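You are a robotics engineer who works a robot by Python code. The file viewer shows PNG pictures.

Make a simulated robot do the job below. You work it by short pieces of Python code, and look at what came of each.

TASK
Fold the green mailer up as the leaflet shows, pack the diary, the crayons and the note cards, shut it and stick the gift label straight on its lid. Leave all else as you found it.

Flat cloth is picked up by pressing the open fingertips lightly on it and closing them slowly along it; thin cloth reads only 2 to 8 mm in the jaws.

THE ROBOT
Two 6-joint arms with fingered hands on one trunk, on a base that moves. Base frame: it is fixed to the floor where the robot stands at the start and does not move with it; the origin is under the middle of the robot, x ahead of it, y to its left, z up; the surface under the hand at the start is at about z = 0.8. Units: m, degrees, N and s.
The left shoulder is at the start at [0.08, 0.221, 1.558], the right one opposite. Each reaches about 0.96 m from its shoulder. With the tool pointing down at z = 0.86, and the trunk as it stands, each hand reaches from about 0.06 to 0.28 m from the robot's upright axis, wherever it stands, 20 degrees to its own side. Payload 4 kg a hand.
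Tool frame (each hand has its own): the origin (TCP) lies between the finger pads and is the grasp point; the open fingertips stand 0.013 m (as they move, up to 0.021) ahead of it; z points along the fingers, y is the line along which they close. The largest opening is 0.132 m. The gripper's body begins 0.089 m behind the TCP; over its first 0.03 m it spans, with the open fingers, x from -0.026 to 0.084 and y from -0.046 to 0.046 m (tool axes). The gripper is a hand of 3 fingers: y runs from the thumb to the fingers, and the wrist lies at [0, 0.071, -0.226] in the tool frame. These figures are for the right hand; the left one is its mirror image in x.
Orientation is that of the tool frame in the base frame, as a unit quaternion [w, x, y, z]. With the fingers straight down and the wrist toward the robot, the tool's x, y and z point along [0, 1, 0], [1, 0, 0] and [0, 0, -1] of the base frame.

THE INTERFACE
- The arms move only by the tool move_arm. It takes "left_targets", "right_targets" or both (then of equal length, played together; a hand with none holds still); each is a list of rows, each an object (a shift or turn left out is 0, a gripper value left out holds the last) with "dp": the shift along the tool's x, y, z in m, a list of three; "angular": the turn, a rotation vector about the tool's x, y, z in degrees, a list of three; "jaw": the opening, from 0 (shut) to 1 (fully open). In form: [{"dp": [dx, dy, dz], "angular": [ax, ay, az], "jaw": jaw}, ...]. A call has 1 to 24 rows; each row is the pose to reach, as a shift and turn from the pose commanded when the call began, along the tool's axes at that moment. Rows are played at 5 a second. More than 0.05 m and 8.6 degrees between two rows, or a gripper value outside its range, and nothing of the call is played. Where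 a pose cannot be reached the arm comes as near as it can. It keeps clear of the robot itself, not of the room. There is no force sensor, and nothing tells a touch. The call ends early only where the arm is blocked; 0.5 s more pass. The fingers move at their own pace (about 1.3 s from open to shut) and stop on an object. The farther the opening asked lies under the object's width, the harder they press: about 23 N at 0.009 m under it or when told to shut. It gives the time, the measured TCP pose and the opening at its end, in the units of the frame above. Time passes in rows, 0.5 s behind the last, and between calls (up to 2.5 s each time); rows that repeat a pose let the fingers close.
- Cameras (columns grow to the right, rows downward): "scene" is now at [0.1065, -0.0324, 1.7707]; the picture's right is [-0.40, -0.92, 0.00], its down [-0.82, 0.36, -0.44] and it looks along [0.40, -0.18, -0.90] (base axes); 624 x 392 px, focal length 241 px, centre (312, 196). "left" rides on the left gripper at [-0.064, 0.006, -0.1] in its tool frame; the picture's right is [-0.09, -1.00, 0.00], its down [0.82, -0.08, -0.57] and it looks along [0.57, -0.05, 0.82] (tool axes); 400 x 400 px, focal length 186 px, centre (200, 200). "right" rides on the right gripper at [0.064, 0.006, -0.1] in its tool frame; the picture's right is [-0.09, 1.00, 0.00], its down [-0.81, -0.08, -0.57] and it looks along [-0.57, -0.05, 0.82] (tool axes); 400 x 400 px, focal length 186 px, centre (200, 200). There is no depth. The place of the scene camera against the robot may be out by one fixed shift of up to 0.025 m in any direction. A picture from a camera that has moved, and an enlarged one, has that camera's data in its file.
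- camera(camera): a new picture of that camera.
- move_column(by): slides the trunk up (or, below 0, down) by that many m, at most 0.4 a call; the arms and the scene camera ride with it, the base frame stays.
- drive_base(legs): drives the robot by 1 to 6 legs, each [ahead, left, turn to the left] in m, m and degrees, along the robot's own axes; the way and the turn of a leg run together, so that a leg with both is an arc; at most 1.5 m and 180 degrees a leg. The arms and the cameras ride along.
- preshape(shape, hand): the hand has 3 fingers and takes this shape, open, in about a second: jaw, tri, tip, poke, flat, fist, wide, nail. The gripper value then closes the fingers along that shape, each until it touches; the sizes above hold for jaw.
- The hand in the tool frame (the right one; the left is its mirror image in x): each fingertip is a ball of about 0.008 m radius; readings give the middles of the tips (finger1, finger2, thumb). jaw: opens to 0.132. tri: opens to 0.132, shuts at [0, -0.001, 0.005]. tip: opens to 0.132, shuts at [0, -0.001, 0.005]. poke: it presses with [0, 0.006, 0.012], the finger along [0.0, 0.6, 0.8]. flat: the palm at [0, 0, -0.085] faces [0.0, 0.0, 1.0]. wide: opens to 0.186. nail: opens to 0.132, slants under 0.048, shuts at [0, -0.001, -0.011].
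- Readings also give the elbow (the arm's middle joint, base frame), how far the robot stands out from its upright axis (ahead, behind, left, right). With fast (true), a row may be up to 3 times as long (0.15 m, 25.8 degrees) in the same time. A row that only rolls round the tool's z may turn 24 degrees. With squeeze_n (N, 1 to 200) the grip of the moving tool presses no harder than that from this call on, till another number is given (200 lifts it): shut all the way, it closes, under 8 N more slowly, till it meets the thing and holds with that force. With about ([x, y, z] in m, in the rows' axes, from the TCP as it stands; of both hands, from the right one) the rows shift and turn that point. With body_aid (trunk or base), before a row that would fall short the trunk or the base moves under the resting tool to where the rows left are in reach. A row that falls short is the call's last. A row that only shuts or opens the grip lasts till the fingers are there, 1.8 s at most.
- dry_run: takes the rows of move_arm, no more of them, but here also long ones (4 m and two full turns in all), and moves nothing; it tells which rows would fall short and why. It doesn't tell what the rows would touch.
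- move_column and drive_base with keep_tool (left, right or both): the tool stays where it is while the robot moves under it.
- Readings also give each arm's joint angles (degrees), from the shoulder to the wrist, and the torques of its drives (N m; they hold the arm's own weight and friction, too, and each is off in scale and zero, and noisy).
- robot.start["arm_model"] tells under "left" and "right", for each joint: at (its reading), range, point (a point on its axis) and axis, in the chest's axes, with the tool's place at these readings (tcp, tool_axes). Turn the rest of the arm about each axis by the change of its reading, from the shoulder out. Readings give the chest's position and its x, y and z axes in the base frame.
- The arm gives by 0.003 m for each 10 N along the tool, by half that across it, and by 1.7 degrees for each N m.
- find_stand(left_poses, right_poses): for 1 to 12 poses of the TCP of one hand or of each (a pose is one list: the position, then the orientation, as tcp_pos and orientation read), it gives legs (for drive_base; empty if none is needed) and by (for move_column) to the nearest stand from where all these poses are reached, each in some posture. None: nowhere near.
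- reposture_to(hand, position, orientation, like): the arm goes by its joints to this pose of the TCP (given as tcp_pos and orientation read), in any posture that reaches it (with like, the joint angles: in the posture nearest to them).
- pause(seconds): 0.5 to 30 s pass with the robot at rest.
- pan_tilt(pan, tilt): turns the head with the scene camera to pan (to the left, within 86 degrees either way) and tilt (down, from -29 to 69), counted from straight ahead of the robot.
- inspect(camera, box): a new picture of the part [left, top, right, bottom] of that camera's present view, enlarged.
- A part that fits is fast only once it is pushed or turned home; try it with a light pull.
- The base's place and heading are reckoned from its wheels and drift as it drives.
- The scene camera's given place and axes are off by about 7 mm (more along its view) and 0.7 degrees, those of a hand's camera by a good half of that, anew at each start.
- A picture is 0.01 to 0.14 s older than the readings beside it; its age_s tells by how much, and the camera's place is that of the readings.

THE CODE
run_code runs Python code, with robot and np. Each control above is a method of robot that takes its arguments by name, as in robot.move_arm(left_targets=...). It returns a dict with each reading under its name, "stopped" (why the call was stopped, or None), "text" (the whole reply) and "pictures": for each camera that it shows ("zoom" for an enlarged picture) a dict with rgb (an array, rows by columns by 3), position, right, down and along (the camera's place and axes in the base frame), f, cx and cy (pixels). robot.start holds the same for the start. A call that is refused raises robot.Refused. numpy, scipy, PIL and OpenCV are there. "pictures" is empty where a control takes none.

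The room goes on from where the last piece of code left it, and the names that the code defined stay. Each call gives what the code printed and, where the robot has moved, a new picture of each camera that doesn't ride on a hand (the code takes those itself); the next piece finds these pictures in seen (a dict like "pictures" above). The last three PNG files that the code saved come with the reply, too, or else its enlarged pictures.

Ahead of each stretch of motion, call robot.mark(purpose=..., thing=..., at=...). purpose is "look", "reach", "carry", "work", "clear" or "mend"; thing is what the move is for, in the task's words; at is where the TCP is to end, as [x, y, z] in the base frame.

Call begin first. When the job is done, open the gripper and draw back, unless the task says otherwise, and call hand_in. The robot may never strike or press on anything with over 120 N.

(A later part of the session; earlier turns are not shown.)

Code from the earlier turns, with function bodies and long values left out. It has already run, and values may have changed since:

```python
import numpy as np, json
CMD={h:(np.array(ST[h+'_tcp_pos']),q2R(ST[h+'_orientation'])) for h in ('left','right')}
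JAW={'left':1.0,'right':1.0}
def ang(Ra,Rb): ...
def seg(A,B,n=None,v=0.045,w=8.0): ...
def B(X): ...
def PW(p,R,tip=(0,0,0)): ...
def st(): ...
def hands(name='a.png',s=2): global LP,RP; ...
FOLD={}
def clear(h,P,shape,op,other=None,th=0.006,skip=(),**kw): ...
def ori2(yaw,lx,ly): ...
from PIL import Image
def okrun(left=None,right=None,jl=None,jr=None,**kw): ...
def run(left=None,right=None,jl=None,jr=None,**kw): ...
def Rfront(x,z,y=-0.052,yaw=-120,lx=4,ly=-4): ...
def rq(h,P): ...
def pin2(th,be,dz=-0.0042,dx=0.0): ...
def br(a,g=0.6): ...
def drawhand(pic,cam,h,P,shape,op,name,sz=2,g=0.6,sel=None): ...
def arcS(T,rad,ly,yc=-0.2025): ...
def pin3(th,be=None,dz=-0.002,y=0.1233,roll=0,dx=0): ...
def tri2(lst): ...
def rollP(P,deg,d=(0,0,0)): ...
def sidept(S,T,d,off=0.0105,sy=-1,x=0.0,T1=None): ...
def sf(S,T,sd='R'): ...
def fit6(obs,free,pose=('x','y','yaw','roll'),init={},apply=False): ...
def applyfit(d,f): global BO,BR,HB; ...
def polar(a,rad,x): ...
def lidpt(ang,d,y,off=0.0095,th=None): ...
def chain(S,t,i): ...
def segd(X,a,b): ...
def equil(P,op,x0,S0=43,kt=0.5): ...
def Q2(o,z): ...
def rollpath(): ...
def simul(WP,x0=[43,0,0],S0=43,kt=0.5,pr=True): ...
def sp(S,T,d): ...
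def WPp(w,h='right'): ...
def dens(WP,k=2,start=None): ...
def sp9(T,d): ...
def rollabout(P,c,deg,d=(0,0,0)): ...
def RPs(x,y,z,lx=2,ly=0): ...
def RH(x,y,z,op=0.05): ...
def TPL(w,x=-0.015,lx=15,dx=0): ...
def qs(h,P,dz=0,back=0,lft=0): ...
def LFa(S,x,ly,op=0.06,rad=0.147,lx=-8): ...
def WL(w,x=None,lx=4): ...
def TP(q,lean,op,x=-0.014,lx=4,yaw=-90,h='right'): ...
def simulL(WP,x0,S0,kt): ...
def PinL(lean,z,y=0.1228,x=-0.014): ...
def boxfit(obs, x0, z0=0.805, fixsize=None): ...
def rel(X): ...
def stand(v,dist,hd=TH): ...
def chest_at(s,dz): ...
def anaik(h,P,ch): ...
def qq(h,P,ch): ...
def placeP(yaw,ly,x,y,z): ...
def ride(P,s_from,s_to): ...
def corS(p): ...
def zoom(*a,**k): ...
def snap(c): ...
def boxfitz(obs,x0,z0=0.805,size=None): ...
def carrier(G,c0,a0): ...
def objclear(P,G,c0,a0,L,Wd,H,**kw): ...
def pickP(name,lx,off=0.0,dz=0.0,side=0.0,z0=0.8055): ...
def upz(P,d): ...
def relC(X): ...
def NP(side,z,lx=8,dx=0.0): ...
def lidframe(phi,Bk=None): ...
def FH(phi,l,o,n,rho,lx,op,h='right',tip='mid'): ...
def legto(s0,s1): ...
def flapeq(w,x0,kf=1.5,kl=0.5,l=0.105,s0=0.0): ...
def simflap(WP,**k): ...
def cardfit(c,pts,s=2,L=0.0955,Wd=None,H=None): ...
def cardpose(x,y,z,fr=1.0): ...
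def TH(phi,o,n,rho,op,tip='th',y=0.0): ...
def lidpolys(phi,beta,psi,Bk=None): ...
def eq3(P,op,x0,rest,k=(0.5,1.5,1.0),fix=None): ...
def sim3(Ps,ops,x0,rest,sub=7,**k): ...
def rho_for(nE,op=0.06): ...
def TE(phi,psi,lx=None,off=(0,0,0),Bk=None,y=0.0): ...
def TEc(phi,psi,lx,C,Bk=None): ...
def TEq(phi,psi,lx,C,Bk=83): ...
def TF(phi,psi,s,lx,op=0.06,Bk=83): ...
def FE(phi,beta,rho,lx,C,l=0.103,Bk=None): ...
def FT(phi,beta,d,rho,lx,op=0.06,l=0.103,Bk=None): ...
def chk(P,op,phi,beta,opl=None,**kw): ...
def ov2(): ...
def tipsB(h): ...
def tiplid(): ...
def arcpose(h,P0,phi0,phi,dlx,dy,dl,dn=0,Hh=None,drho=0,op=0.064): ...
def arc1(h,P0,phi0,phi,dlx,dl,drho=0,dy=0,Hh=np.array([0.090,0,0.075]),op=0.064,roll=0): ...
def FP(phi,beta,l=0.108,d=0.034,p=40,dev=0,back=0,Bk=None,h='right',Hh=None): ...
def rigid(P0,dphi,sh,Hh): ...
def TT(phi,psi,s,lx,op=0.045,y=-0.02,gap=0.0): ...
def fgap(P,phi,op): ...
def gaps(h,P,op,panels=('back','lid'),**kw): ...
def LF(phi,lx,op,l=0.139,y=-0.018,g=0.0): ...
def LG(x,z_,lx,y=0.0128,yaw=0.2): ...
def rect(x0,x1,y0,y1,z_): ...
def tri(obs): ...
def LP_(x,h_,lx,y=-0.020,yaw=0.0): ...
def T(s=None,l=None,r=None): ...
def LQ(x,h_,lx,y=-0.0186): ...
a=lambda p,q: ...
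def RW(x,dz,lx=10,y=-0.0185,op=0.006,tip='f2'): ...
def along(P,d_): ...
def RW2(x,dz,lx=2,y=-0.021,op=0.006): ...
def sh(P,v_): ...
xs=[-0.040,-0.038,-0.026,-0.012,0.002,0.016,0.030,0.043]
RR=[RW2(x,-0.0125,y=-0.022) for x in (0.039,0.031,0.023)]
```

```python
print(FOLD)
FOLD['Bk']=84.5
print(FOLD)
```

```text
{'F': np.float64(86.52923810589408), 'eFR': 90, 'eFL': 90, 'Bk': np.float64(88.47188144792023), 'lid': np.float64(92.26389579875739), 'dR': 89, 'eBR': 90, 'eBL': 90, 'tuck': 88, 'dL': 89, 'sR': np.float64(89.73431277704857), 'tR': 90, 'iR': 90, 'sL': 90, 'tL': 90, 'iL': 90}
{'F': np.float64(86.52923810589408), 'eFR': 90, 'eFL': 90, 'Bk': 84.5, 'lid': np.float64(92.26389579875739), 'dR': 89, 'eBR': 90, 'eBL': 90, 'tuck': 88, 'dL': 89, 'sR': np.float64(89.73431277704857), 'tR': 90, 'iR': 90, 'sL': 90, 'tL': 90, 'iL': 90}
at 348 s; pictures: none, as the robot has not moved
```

```python
FOLD['lid']=96.5
for lx,ly,yaw in [(24,-10,-82),(24,0,-90),(12,0,-90),(2,0,-90),(35,0,-90)]:
    for x in (0.118,0.108,0.100):
        P=PW([x,-0.005,0.066],ori2(yaw,lx,ly))
        print(lx,ly,yaw,x,qs('right',P),gaps('right',P,0.05),gaps('right',P,0.05,Bk=90,lid=90))
for lx in (52,55.5,60):
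    for y in (0.018,0.04):
        P=LF(-1,lx,0.062,y=y)
        print('L',lx,y,B(P[0]),qs('left',P),clear('left',P,'jaw',0.062))
for z in (0.03,0.04):
  for lx in (55,65):
    P=PW([-0.085-0.009,0.02,z],ori2(10,lx,0),(0,0,0.0047))
    print('Lfront',z,lx,qs('left',P),clear('left',P,'jaw',0.01,other=('right',PW([0.108,-0.005,0.066],ori2(-82,24,-10)),'jaw',0.05)))
```

```text
24 -10 -82 0.118 [26, 58, -68, 68] {'th': 6.2, 'f1': 30.1, 'f2': 6.4, 'bl': 58.5, 'pa': 59.7} {'th': 12.1, 'f1': 36.2, 'f2': 13.3, 'bl': 57.3, 'pa': 58.8}
24 -10 -82 0.108 [24, 61, -68, 69] {'th': -1.1, 'f1': 21.2, 'f2': -2.4, 'bl': 58.6, 'pa': 59.9} {'th': 3.9, 'f1': 27.5, 'f2': 3.7, 'bl': 57.3, 'pa': 59.2}
24 -10 -82 0.1 [23, 64, -69, 70] {'th': -6.2, 'f1': 13.9, 'f2': -7.6, 'bl': 58.8, 'pa': 60.0} {'th': -2.0, 'f1': 20.3, 'f2': -3.2, 'bl': 57.3, 'pa': 59.2}
24 0 -90 0.118 [25, 63, -60, 85] {'th': 12.2, 'f1': 24.1, 'f2': 0.4, 'bl': 58.7, 'pa': 63.2} {'th': 18.4, 'f1': 30.3, 'f2': 6.6, 'bl': 57.6, 'pa': 62.5}
24 0 -90 0.108 [23, 65, -61, 86] {'th': 2.8, 'f1': 14.8, 'f2': -9.0, 'bl': 58.9, 'pa': 63.3} {'th': 9.4, 'f1': 21.3, 'f2': -2.4, 'bl': 57.6, 'pa': 62.5}
24 0 -90 0.1 [21, 68, -61, 86] {'th': -3.4, 'f1': 8.0, 'f2': -9.3, 'bl': 59.0, 'pa': 63.5} {'th': 2.0, 'f1': 14.0, 'f2': -10.0, 'bl': 57.6, 'pa': 62.5}
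12 0 -90 0.118 [33, 51, -67, 89] {'th': 15.8, 'f1': 27.8, 'f2': 3.8, 'bl': 72.3, 'pa': 69.8} {'th': 22.7, 'f1': 34.7, 'f2': 10.7, 'bl': 71.5, 'pa': 70.2}
12 0 -90 0.108 [31, 55, -68, 91] {'th': 6.4, 'f1': 18.2, 'f2': -4.7, 'bl': 72.5, 'pa': 69.7} {'th': 13.0, 'f1': 25.0, 'f2': 1.1, 'bl': 71.5, 'pa': 69.4}
12 0 -90 0.1 [29, 57, -69, 92] {'th': -0.2, 'f1': 10.9, 'f2': -8.0, 'bl': 72.7, 'pa': 70.3} {'th': 5.6, 'f1': 17.4, 'f2': -5.4, 'bl': 71.5, 'pa': 69.4}
2 0 -90 0.118 [44, 32, -70, 90] {'th': 18.8, 'f1': 30.5, 'f2': 7.3, 'bl': 80.3, 'pa': 75.2} {'th': 25.7, 'f1': 37.6, 'f2': 14.0, 'bl': 79.5, 'pa': 76.9}
2 0 -90 0.108 [41, 39, -72, 92] {'th': 9.3, 'f1': 20.8, 'f2': -2.3, 'bl': 80.7, 'pa': 73.2} {'th': 16.0, 'f1': 27.7, 'f2': 4.6, 'bl': 80.0, 'pa': 74.3}
2 0 -90 0.1 [38, 43, -73, 93] {'th': 1.7, 'f1': 13.2, 'f2': -9.2, 'bl': 80.8, 'pa': 72.3} {'th': 8.4, 'f1': 19.9, 'f2': -3.1, 'bl': 80.0, 'pa': 72.8}
35 0 -90 0.118 [18, 68, -51, 77] {'th': 7.6, 'f1': 19.5, 'f2': -4.1, 'bl': 43.1, 'pa': 52.8} {'th': 13.0, 'f1': 25.0, 'f2': 1.0, 'bl': 41.7, 'pa': 51.9}
35 0 -90 0.108 [17, 71, -51, 78] {'th': -0.5, 'f1': 11.5, 'f2': -10.7, 'bl': 43.2, 'pa': 53.0} {'th': 5.4, 'f1': 17.2, 'f2': -5.4, 'bl': 41.7, 'pa': 51.9}
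35 0 -90 0.1 [15, 73, -51, 79] {'th': -6.4, 'f1': 5.2, 'f2': -9.1, 'bl': 43.4, 'pa': 53.1} {'th': -1.3, 'f1': 10.6, 'f2': -10.3, 'bl': 41.7, 'pa': 51.9}
L 52 0.018 [-0.0784  0.018   0.0553] [-6, 98, -83, 38] ['lid-f1tip 1', 'lid-f2tip 1']
L 52 0.04 [-0.0784  0.04    0.0553] [-8, 100, -82, 35] ['lid-f1tip 1', 'lid-f2tip 1']
L 55.5 0.018 [-0.0766  0.018   0.0536] [-7, 98, -79, 40] ['front-thtip 4', 'lid-f1tip 1', 'lid-f2tip 1']
L 55.5 0.04 [-0.0766  0.04    0.0536] [-9, 99, -78, 37] ['front-thtip 4', 'lid-f1tip 1', 'lid-f2tip 1']
L 60 0.018 [-0.0743  0.018   0.0517] [-8, 96, -73, 43] ['front-thtip -1', 'lid-f1tip 1', 'lid-f2tip 1']
L 60 0.04 [-0.0743  0.04    0.0517] [-10, 98, -72, 39] ['front-thtip -1', 'lid-f1tip 1', 'lid-f2tip 1']
Lfront 0.03 55 [-10, 97, -71, 47] ['front-f1tip -7', 'front-f1dist -5', 'front-f2tip -4', 'tuck-f1tip 5']
Lfront 0.03 65 [-13, 95, -59, 54] ['front-f1tip -5', 'front-f2tip -3', 'front-f1dist -1', 'table-thprox -2']
Lfront 0.04 55 [-11, 99, -73, 47] ['front-f1tip -7', 'front-f1dist -5', 'front-f2tip -5', 'tuck-f1tip 6']
Lfront 0.04 65 [-13, 97, -61, 54] ['front-f1tip -5', 'front-f2tip -3', 'front-f1dist -2']
at 348 s; pictures: none, as the robot has not moved
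```

```python
RB=lambda x,z=0.066: PW([x,-0.005,z],ori2(-82,24,-10))
LB=sh(LF(-1,58,0.062,y=0.02),[0,0,0.002])
R1=RW2(0.031,0.018,y=-0.022)
R2=PW([0.085,-0.012,0.115],ori2(-85,15,-6))
R3=RB(0.121,0.092); R4=RB(0.117)
rp=seg(CMD['right'],R1,n=2)+seg(R1,R2,n=3)+seg(R2,R3,n=2)+seg(R3,R4,n=2)
L1=sh(LB,[-0.025,0.05,0.055]); L2=sh(LB,[-0.014,0,0.008])
lp=seg(CMD['left'],L1,n=4)+seg(L1,L2,n=3)+seg(L2,LB,n=2)
for a,b in zip(lp,rp):
    print(B(a[0]).round(3),clear('left',a,'jaw',0.062,other=('right',b,'jaw',0.05)),B(b[0]).round(3),clear('right',b,'jaw',0.05),qs('left',a),qs('right',b))
prev=(CMD['left'],CMD['right'])
for a,b in zip(lp,rp):
    print(round(np.linalg.norm(a[0]-prev[0][0]),3),round(ang(a[1],prev[0][1]),1),round(np.linalg.norm(b[0]-prev[1][0]),3),round(ang(b[1],prev[1][1]),1)); prev=(a,b)
print(okrun(lp,rp))
```

```text
[-0.089  0.167  0.17 ] [] [ 0.027 -0.022  0.094] ['lid-f2tip 6'] [-18, 127, -95, 12] [22, 75, -85, 103]
[-0.093  0.135  0.15 ] [] [ 0.031 -0.022  0.109] [] [-18, 124, -90, 19] [23, 76, -87, 105]
[-0.097  0.103  0.13 ] [] [ 0.049 -0.019  0.111] [] [-18, 119, -86, 27] [23, 75, -84, 100]
[-0.1   0.07  0.11] [] [ 0.067 -0.015  0.113] [] [-16, 114, -83, 35] [23, 74, -82, 94]
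[-0.097  0.053  0.094] [] [ 0.085 -0.012  0.115] [] [-14, 109, -81, 37] [24, 72, -79, 88]
[-0.093  0.037  0.078] [] [ 0.103 -0.008  0.104] [] [-12, 105, -79, 40] [25, 68, -75, 81]
[-0.089  0.02   0.063] [] [ 0.121 -0.005  0.092] [] [-10, 100, -77, 42] [26, 63, -71, 72]
[-0.082  0.02   0.059] [] [ 0.119 -0.005  0.079] [] [-9, 99, -77, 42] [26, 61, -69, 70]
[-0.075  0.02   0.055] ['front-thtip 1', 'lid-f1tip 3', 'lid-f2tip 3'] [ 0.117 -0.005  0.066] ['back-thmid 5', 'back-f2mid 6', 'lid-thmid 5', 'lid-f2mid 5'] [-8, 97, -76, 41] [26, 58, -68, 68]
0.038 3.2 0.016 0.0
0.038 3.2 0.016 0.0
0.038 3.2 0.018 5.1
0.038 3.2 0.018 5.1
0.023 0.0 0.018 5.1
0.023 0.0 0.022 5.3
0.023 0.0 0.022 5.3
0.008 0.0 0.013 0.0
0.008 0.0 0.013 0.0
True
at 348 s; pictures: scene
```

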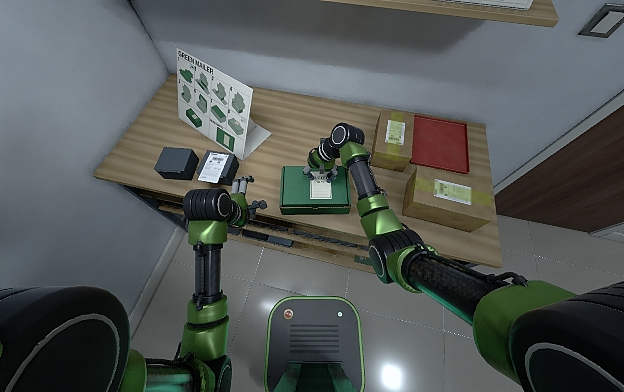

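```python
robot.mark(purpose='mend',thing='green mailer (back wall leaning out)',at=[float(v) for v in R4[0]])
jr=[JAW['right']]*2+[0.05/0.132]*7
run(left=lp,right=rp,jl=0.062/0.132,jr=jr)
st()
hands('a.png',2)
z=zoom([268,146,364,220],'z0.png','scene',2)
```

```text
left pos [ 0.3769 -0.5442  0.8576] err [-0.0023  0.0005  0.0021] angerr 0.2 open 0.0616 q [-39.5, -9.2, 0.0, 98.9, -11.9, -75.8, 41.6]
right pos [ 0.5745 -0.5547  0.8687] err [ 0.0016 -0.0005  0.0017] angerr 0.2 open 0.0484 q [-11.5, 25.2, 0.0, 60.3, 50.0, -68.0, 69.2]
left B [-0.0775  0.0207  0.0566] tips [[-0.0126, 0.0375, 0.0044], [0.0126, 0.0392, 0.0047], [0.0002, -0.0409, 0.0032]] tq [-0.78, 4.49, -1.32, 9.03, -0.24, 0.24, 0.11]
right B [ 0.1186 -0.0057  0.0677] tips [[0.0123, 0.0332, 0.0064], [-0.0116, 0.0323, 0.0051], [-0.0001, -0.0337, 0.0038]] tq [1.09, 18.26, -2.91, 9.19, 0.33, 0.15, 0.03]
at 350 s; pictures: scene, a.png, z0.png
```

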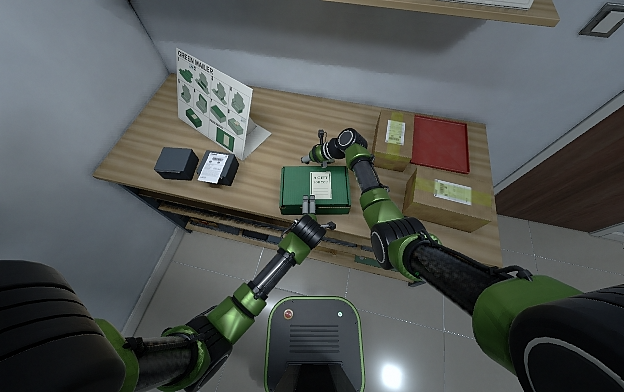

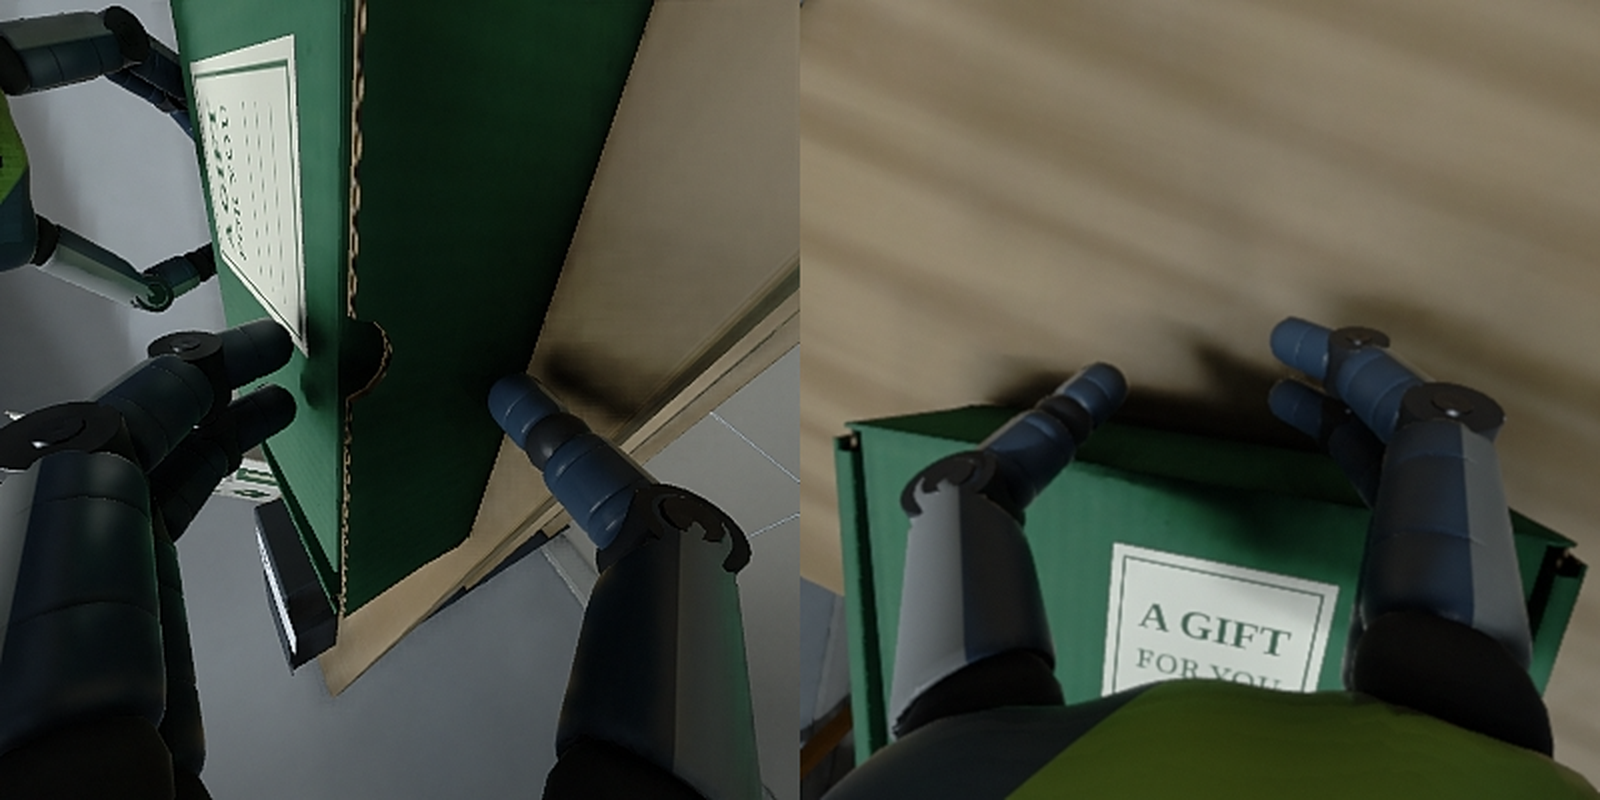

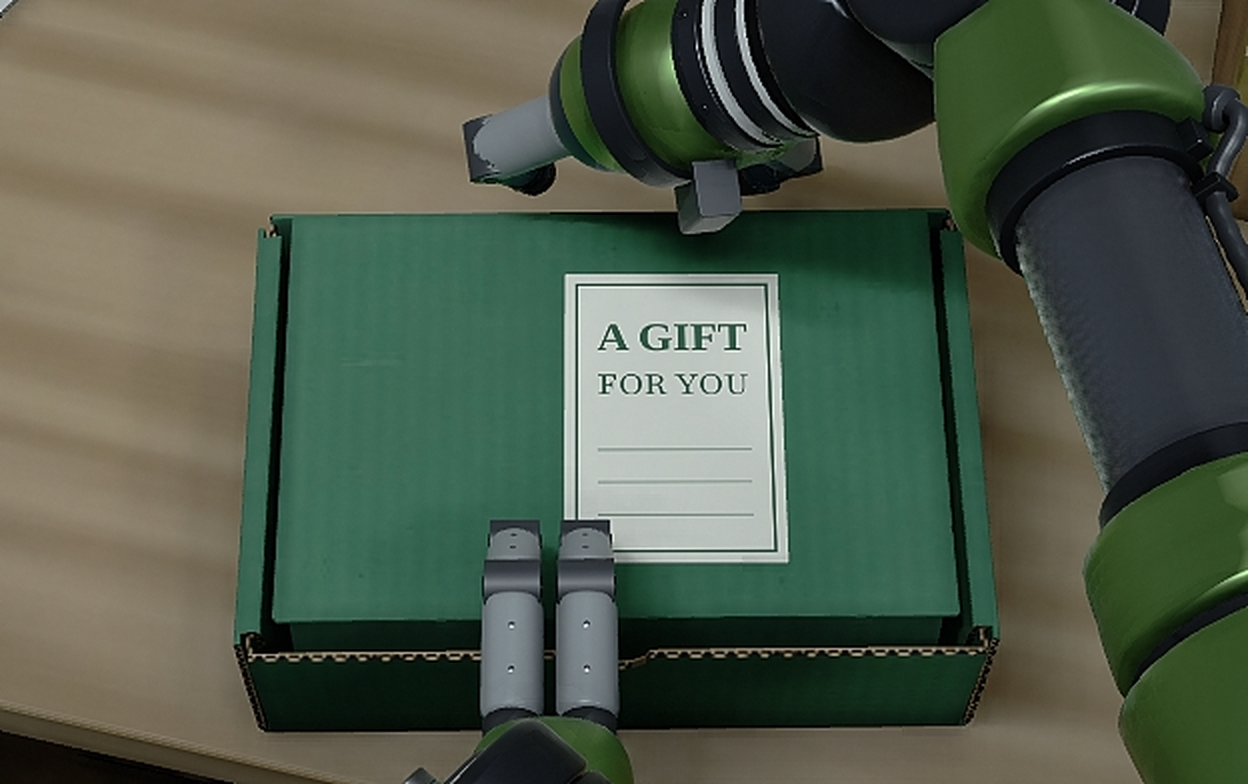

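```python
R5=RB(0.099)
robot.mark(purpose='mend',thing='green mailer (square the back wall)',at=[float(v) for v in R5[0]])
LB2=sh(LB,[0.004,0,0])
rp=[RB(x) for x in (0.112,0.109,0.106,0.1035,0.101,0.099)]
lp=[sh(LB,[0.002,0,0])]+[LB2]*5
run(left=lp,right=rp)
st()
hands('a.png',2)
z=zoom([268,146,364,220],'z0.png','scene',2)
```

```text
left pos [ 0.3788 -0.5434  0.8572] err [-0.0043  0.001   0.0017] angerr 0.5 open 0.0628 q [-39.1, -8.6, 0.0, 98.5, -11.5, -76.3, 41.0]
right pos [ 0.5587 -0.5546  0.8691] err [0.0038 0.001  0.0021] angerr 0.4 open 0.049 q [-12.0, 21.8, 0.0, 65.6, 49.4, -68.7, 71.1]
left B [-0.0756  0.0213  0.0562] tips [[-0.0126, 0.0375, 0.0044], [0.0126, 0.0392, 0.0047], [0.0, -0.0409, 0.0042]] tq [0.77, 9.14, -1.43, 9.99, -0.77, 1.02, 0.06]
right B [ 0.1028 -0.0043  0.0681] tips [[0.0123, 0.0332, 0.0064], [-0.0116, 0.0323, 0.0051], [-0.0001, -0.0337, 0.0038]] tq [-0.73, 14.02, -2.8, 7.43, 0.55, -1.15, 0.39]
at 352 s; pictures: scene, a.png, z0.png
```

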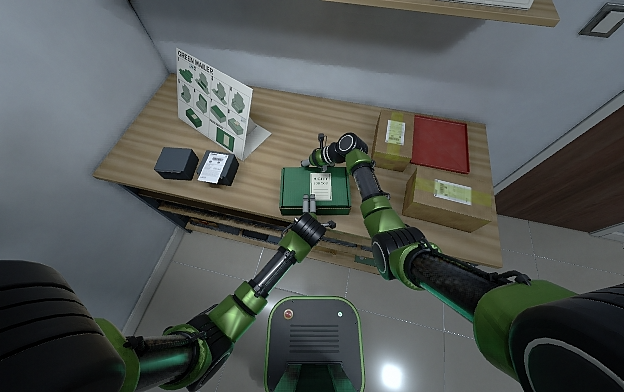

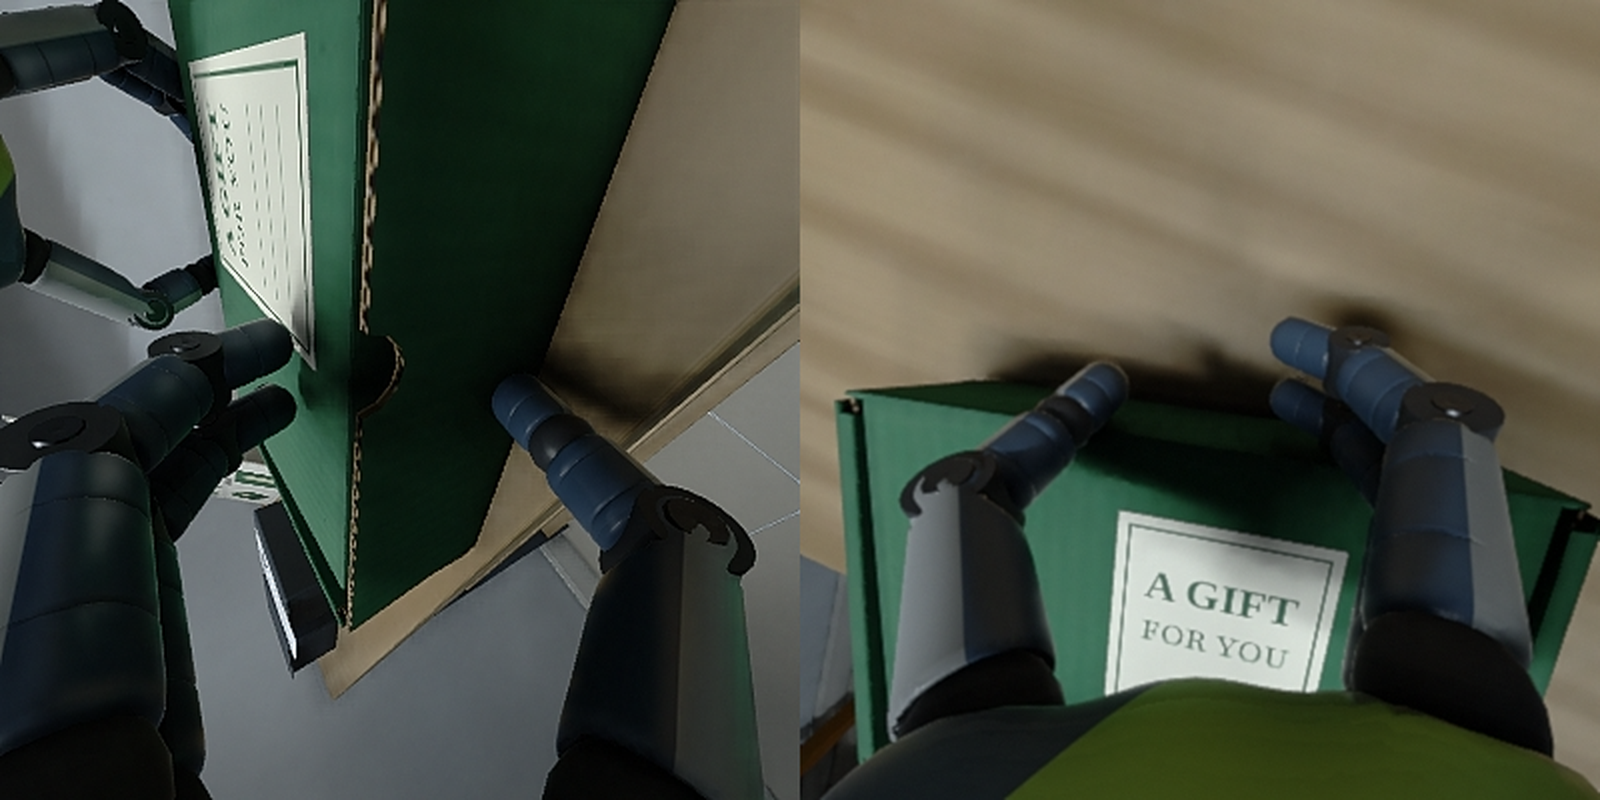

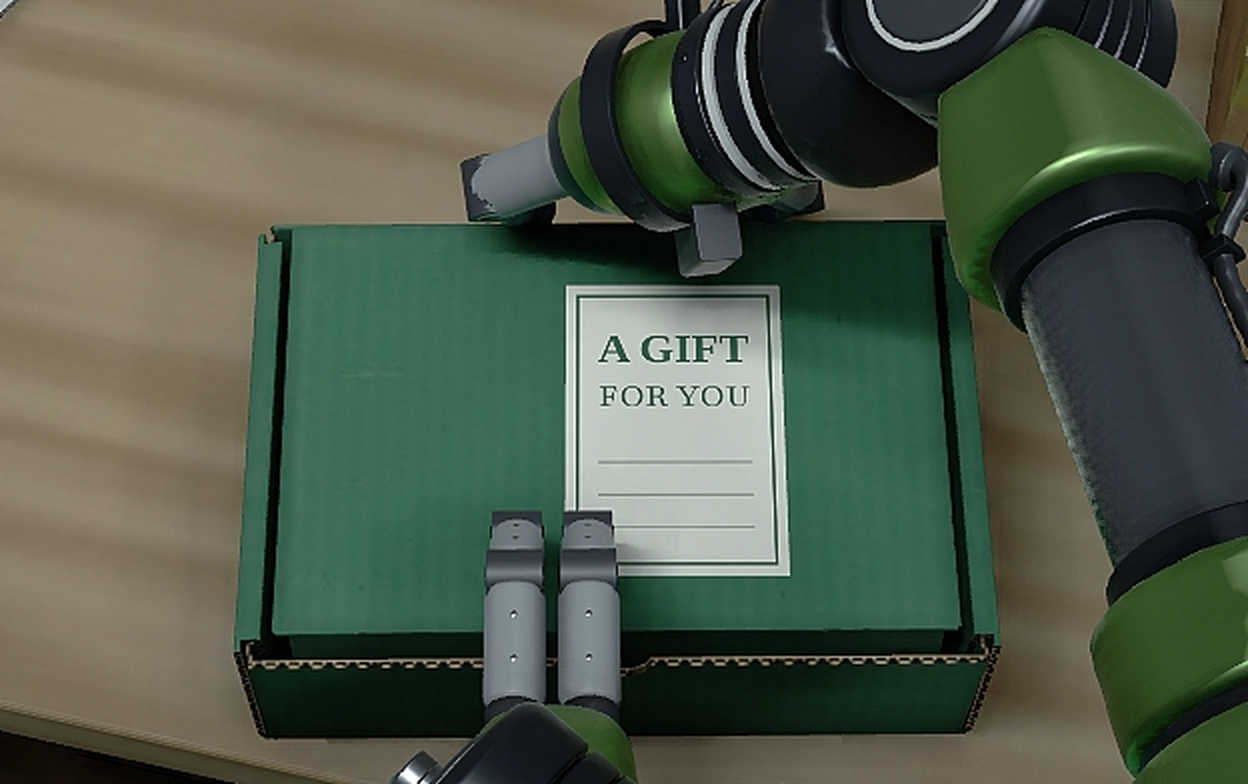

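```python
R6=RB(0.094)
robot.mark(purpose='mend',thing='green mailer (square the back wall)',at=[float(v) for v in R6[0]])
run(left=[sh(LB,[0.005,0,0]),sh(LB,[0.006,0,0])],right=[RB(0.0965),R6])
st()
hands('a.png',2)
z=zoom([268,146,364,220],'z0.png','scene',2)
```

```text
left pos [ 0.3788 -0.5431  0.8558] err [-0.0063  0.0011  0.0003] angerr 0.7 open 0.0619 q [-38.9, -8.5, 0.0, 98.4, -11.2, -76.5, 40.7]
right pos [ 0.5522 -0.5548  0.8706] err [0.0022 0.0012 0.0036] angerr 0.5 open 0.0491 q [-12.1, 20.9, 0.0, 67.1, 49.2, -69.0, 71.7]
left B [-0.0756  0.0216  0.0548] tips [[-0.0126, 0.0375, 0.0044], [0.0126, 0.0392, 0.0047], [0.0, -0.0409, 0.0042]] tq [1.04, 9.29, -2.3, 10.0, -1.45, 1.45, 0.13]
right B [ 0.0963 -0.004   0.0696] tips [[0.0123, 0.0332, 0.0064], [-0.0116, 0.0323, 0.0051], [-0.0001, -0.0337, 0.0038]] tq [-1.39, 13.09, -2.55, 6.88, 0.76, -1.34, 0.45]
at 353 s; pictures: scene, a.png, z0.png
```

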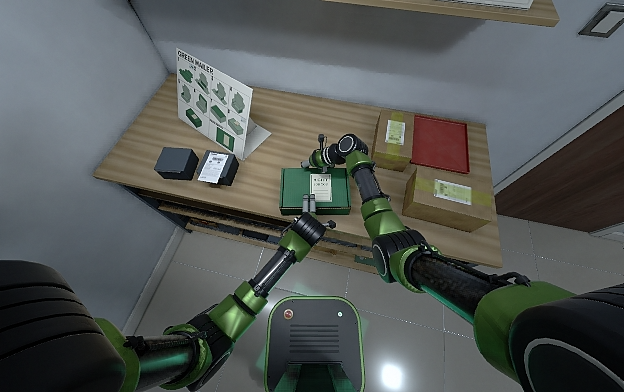

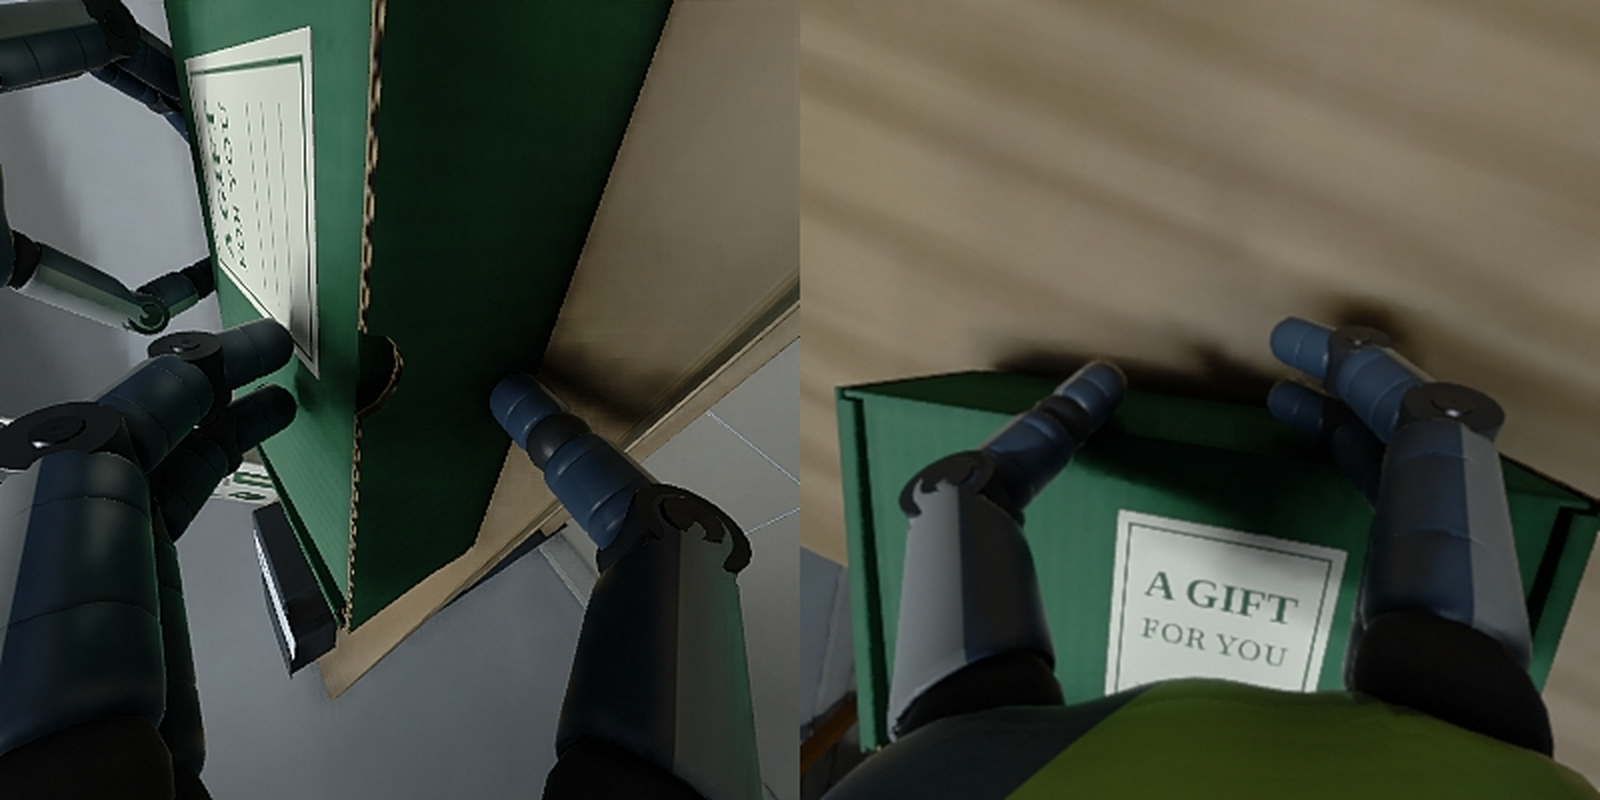

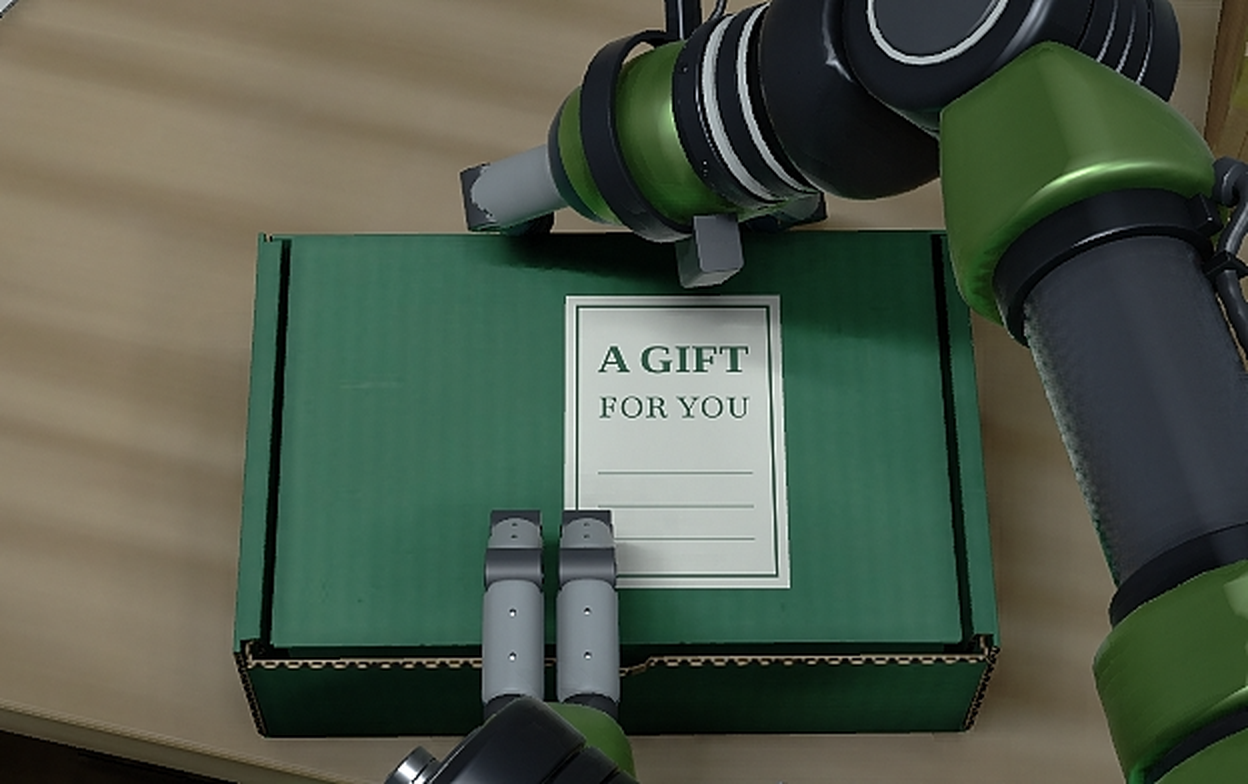

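```python
FOLD['Bk']=90; FOLD['lid']=90.5
Ra=RB(0.108,0.068); Rb=RB(0.116,0.10); Rc=PW([0.09,-0.05,0.17],ori2(-75,26,-10)); Rd=PW([0.02,-0.17,0.26],ori2(-55,32,-8))
rp=[RB(0.102),Ra]+seg(Ra,Rb,n=1)+seg(Rb,Rc,n=3)+seg(Rc,Rd,n=4)
La=sh(LB,[-0.008,0,0.004]); Lb=sh(LB,[-0.02,0.015,0.03]); Lc=PW([-0.085,0.19,0.21],ori2(10,52,0))
lp=[sh(LB,[0.001,0,0]),La]+seg(La,Lb,n=1)+seg(Lb,Lc,n=7)
jr=[0.05/0.132]*4+list(np.linspace(0.5,1,6)); jl=[0.062/0.132]*3+list(np.linspace(0.55,1,7))
for a,b,u,v in zip(lp,rp,jl,jr):
    print(B(a[0]).round(3),clear('left',a,'jaw',u*0.132,other=('right',b,'jaw',v*0.132)),B(b[0]).round(3),clear('right',b,'jaw',v*0.132),qs('left',a),qs('right',b))
prev=(CMD['left'],CMD['right'])
for a,b in zip(lp,rp):
    print(round(np.linalg.norm(a[0]-prev[0][0]),3),round(ang(a[1],prev[0][1]),1),round(np.linalg.norm(b[0]-prev[1][0]),3),round(ang(b[1],prev[1][1]),1)); prev=(a,b)
print(okrun(lp,rp))
```

```text
[-0.074  0.02   0.055] ['front-thtip 0', 'lid-f1tip 2', 'lid-f2tip 2', 'tuck-thtip 3'] [ 0.102 -0.005  0.066] ['back-f2mid -1', 'back-thdist 0', 'back-thmid 0', 'lid-f2mid -2', 'lid-thdist -0', 'lid-thmid 0'] [-8, 97, -76, 41] [23, 63, -69, 70]
[-0.083  0.02   0.059] ['lid-f1tip 6', 'lid-f2tip 6'] [ 0.108 -0.005  0.068] ['back-f2mid 5', 'back-thmid 5', 'lid-f2mid 5', 'lid-thmid 5'] [-9, 99, -76, 42] [24, 62, -68, 69]
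[-0.095  0.035  0.085] [] [ 0.116 -0.005  0.1  ] [] [-12, 106, -80, 40] [25, 66, -72, 73]
[-0.094  0.057  0.102] [] [ 0.107 -0.02   0.123] [] [-14, 111, -83, 37] [23, 73, -77, 74]
[-0.092  0.079  0.12 ] [] [ 0.099 -0.035  0.147] [] [-15, 115, -85, 33] [21, 80, -83, 75]
[-0.091  0.101  0.138] [] [ 0.09 -0.05  0.17] [] [-16, 120, -88, 29] [20, 86, -88, 75]
[-0.089  0.124  0.156] [] [ 0.073 -0.08   0.192] [] [-17, 123, -92, 25] [17, 93, -95, 72]
[-0.088  0.146  0.174] [] [ 0.055 -0.11   0.215] [] [-17, 127, -95, 21] [16, 100, -103, 68]
[-0.086  0.168  0.192] [] [ 0.037 -0.14   0.237] [] [-16, 130, -100, 18] [14, 106, -110, 65]
[-0.085  0.19   0.21 ] [] [ 0.02 -0.17  0.26] [] [-15, 132, -104, 14] None
0.005 0.0 0.008 0.0
0.01 0.0 0.006 0.0
0.032 0.0 0.033 0.0
0.029 1.7 0.029 2.5
0.029 1.7 0.029 2.5
0.029 1.7 0.029 2.5
0.029 1.7 0.041 5.5
0.029 1.7 0.041 5.5
0.029 1.7 0.041 5.5
0.029 1.7 0.041 5.5
DRY FAIL right hand would fall short: row 10 (row 10: joint 5 at its end (1 is at the shoulder); short by 0.013 m and 2.0 degrees; the last pose is in reach with the trunk moved by 0.05 m; with body_aid the robot looks for a place from which the rows are in reach)
left fingertips at the last pose, as now bent (base frame): [[0.383, -0.377, 1.04], [0.379, -0.354, 1.038], [0.333, -0.383, 0.978]]
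right fingertips at the last pose, as now bent (base frame): [[0.52, -0.743, 1.07], [0.505, -0.758, 1.059], [0.471, -0.7, 1.052]]

False
at 353 s; pictures: scene
```

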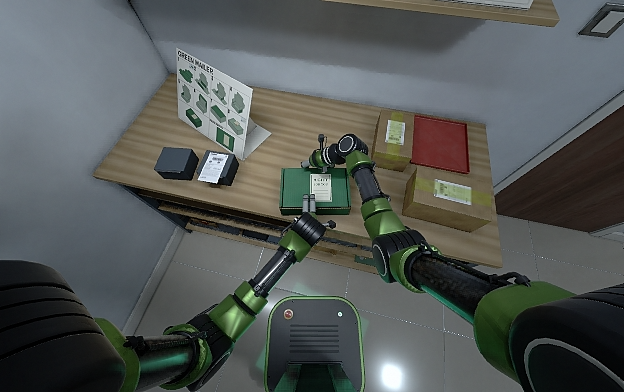

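```python
Rd=PW([0.02,-0.17,0.245],ori2(-55,44,-8))
rp=[RB(0.102),Ra]+seg(Ra,Rb,n=1)+seg(Rb,Rc,n=3)+seg(Rc,Rd,n=4)
bad=[clear('right',b,'jaw',v*0.132) for b,v in zip(rp[2:],jr[2:])]
print(bad,qs('right',Rd),ang(rp[-1][1],rp[-2][1]))
assert not any(bad)
robot.mark(purpose='clear',thing='green mailer',at=[float(v) for v in Rd[0]])
run(left=lp,right=rp,jl=jl,jr=jr)
st()
hands('a.png',2)
z=zoom([268,146,364,220],'z0.png','scene',2)
```

```text
[[], [], [], [], [], [], [], []] [6, 115, -106, 49] 7.2342075757704665
left pos [ 0.3546 -0.3735  1.0113] err [-0.0012  0.0025  0.0003] angerr 0.2 open 0.1313 q [-4.5, -15.7, 0.0, 133.1, 5.4, -104.2, 13.8]
right pos [ 0.4886 -0.7258  1.0437] err [-0.0009  0.0006 -0.0023] angerr 0.1 open 0.1316 q [6.1, 4.7, 0.0, 116.5, 42.5, -105.6, 48.6]
left B [-0.086   0.1926  0.2103] tips [[-0.0119, 0.0736, 0.0053], [0.0115, 0.0742, 0.0052], [-0.0001, -0.0752, 0.0038]] tq [-0.23, 1.94, -0.87, 8.42, 0.05, 0.4, 0.09]
right B [ 0.0192 -0.1693  0.2427] tips [[0.0116, 0.0737, 0.0047], [-0.0121, 0.0739, 0.005], [-0.0002, -0.0746, 0.0037]] tq [1.03, 11.96, -2.83, 8.49, 0.2, 0.33, -0.11]
at 356 s; pictures: scene, a.png, z0.png
```

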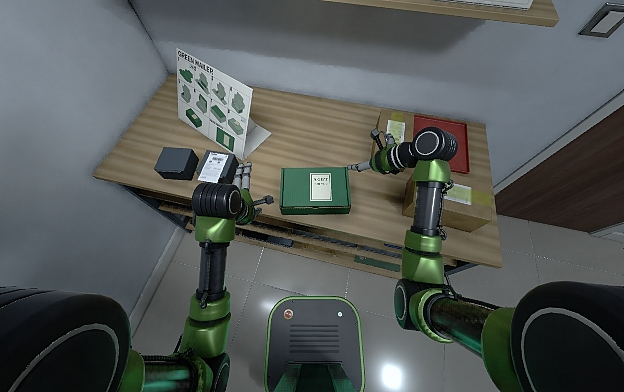

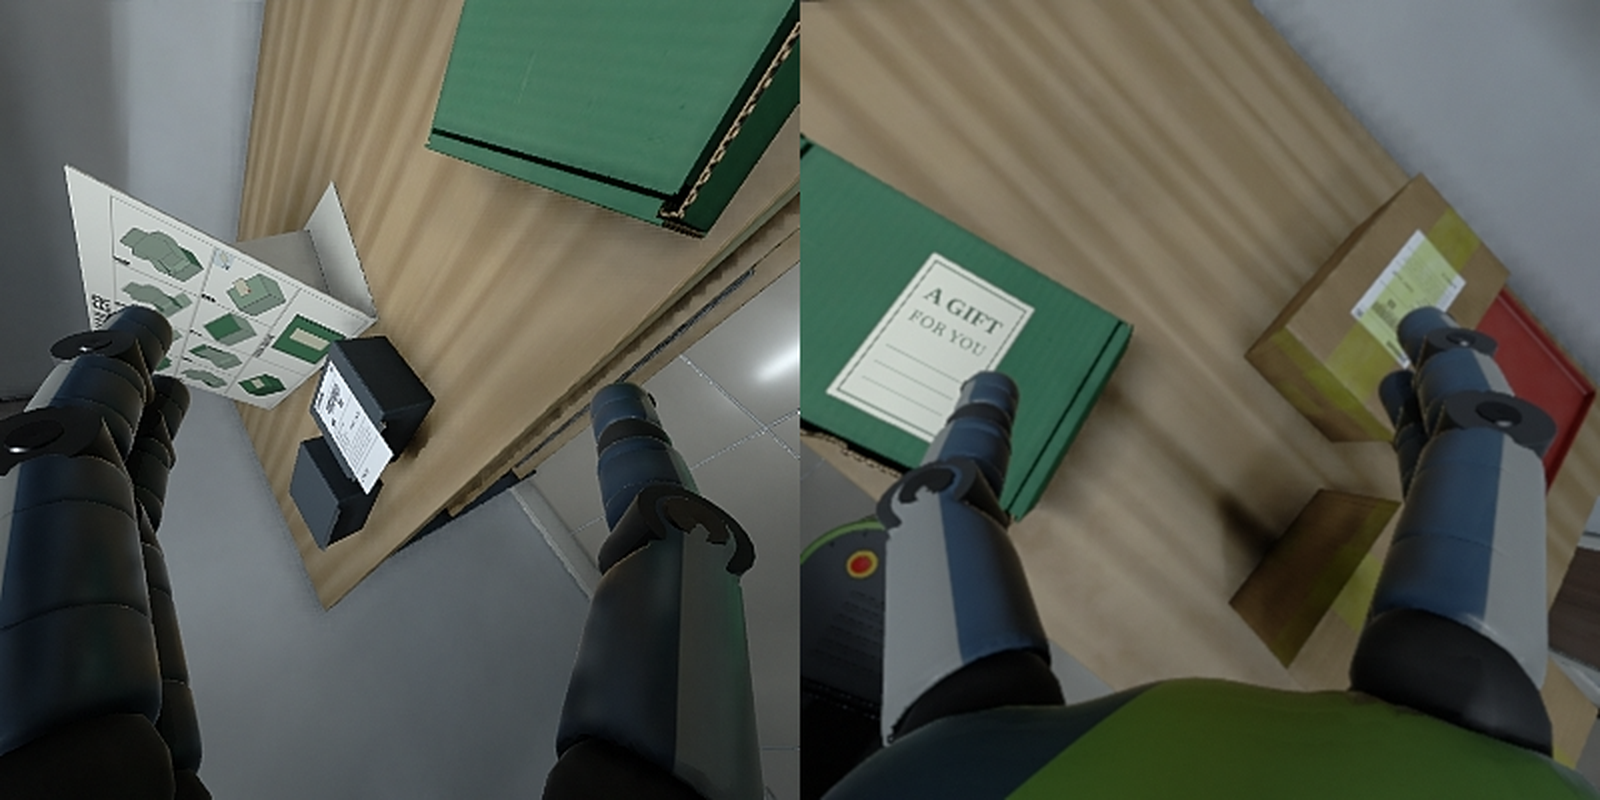

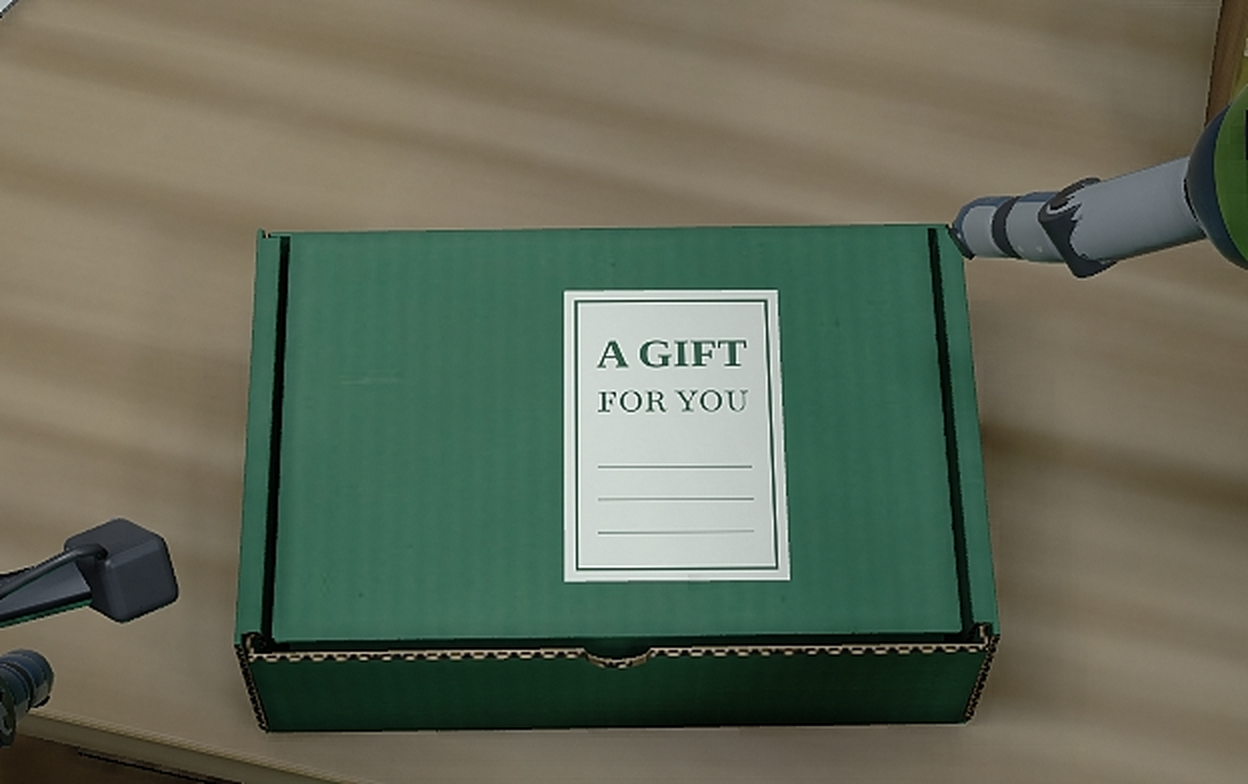

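```python
z=zoom([170,40,280,165],'z1.png','scene',2)
z=zoom([80,30,520,280],'z2.png','scene',1.5)
s0=robot.start['pictures']['scene']
Image.fromarray(s0['rgb']).resize((1248,784),Image.LANCZOS).save('s0.png')
```

```text
at 356 s; pictures: z1.png, z2.png, s0.png
```

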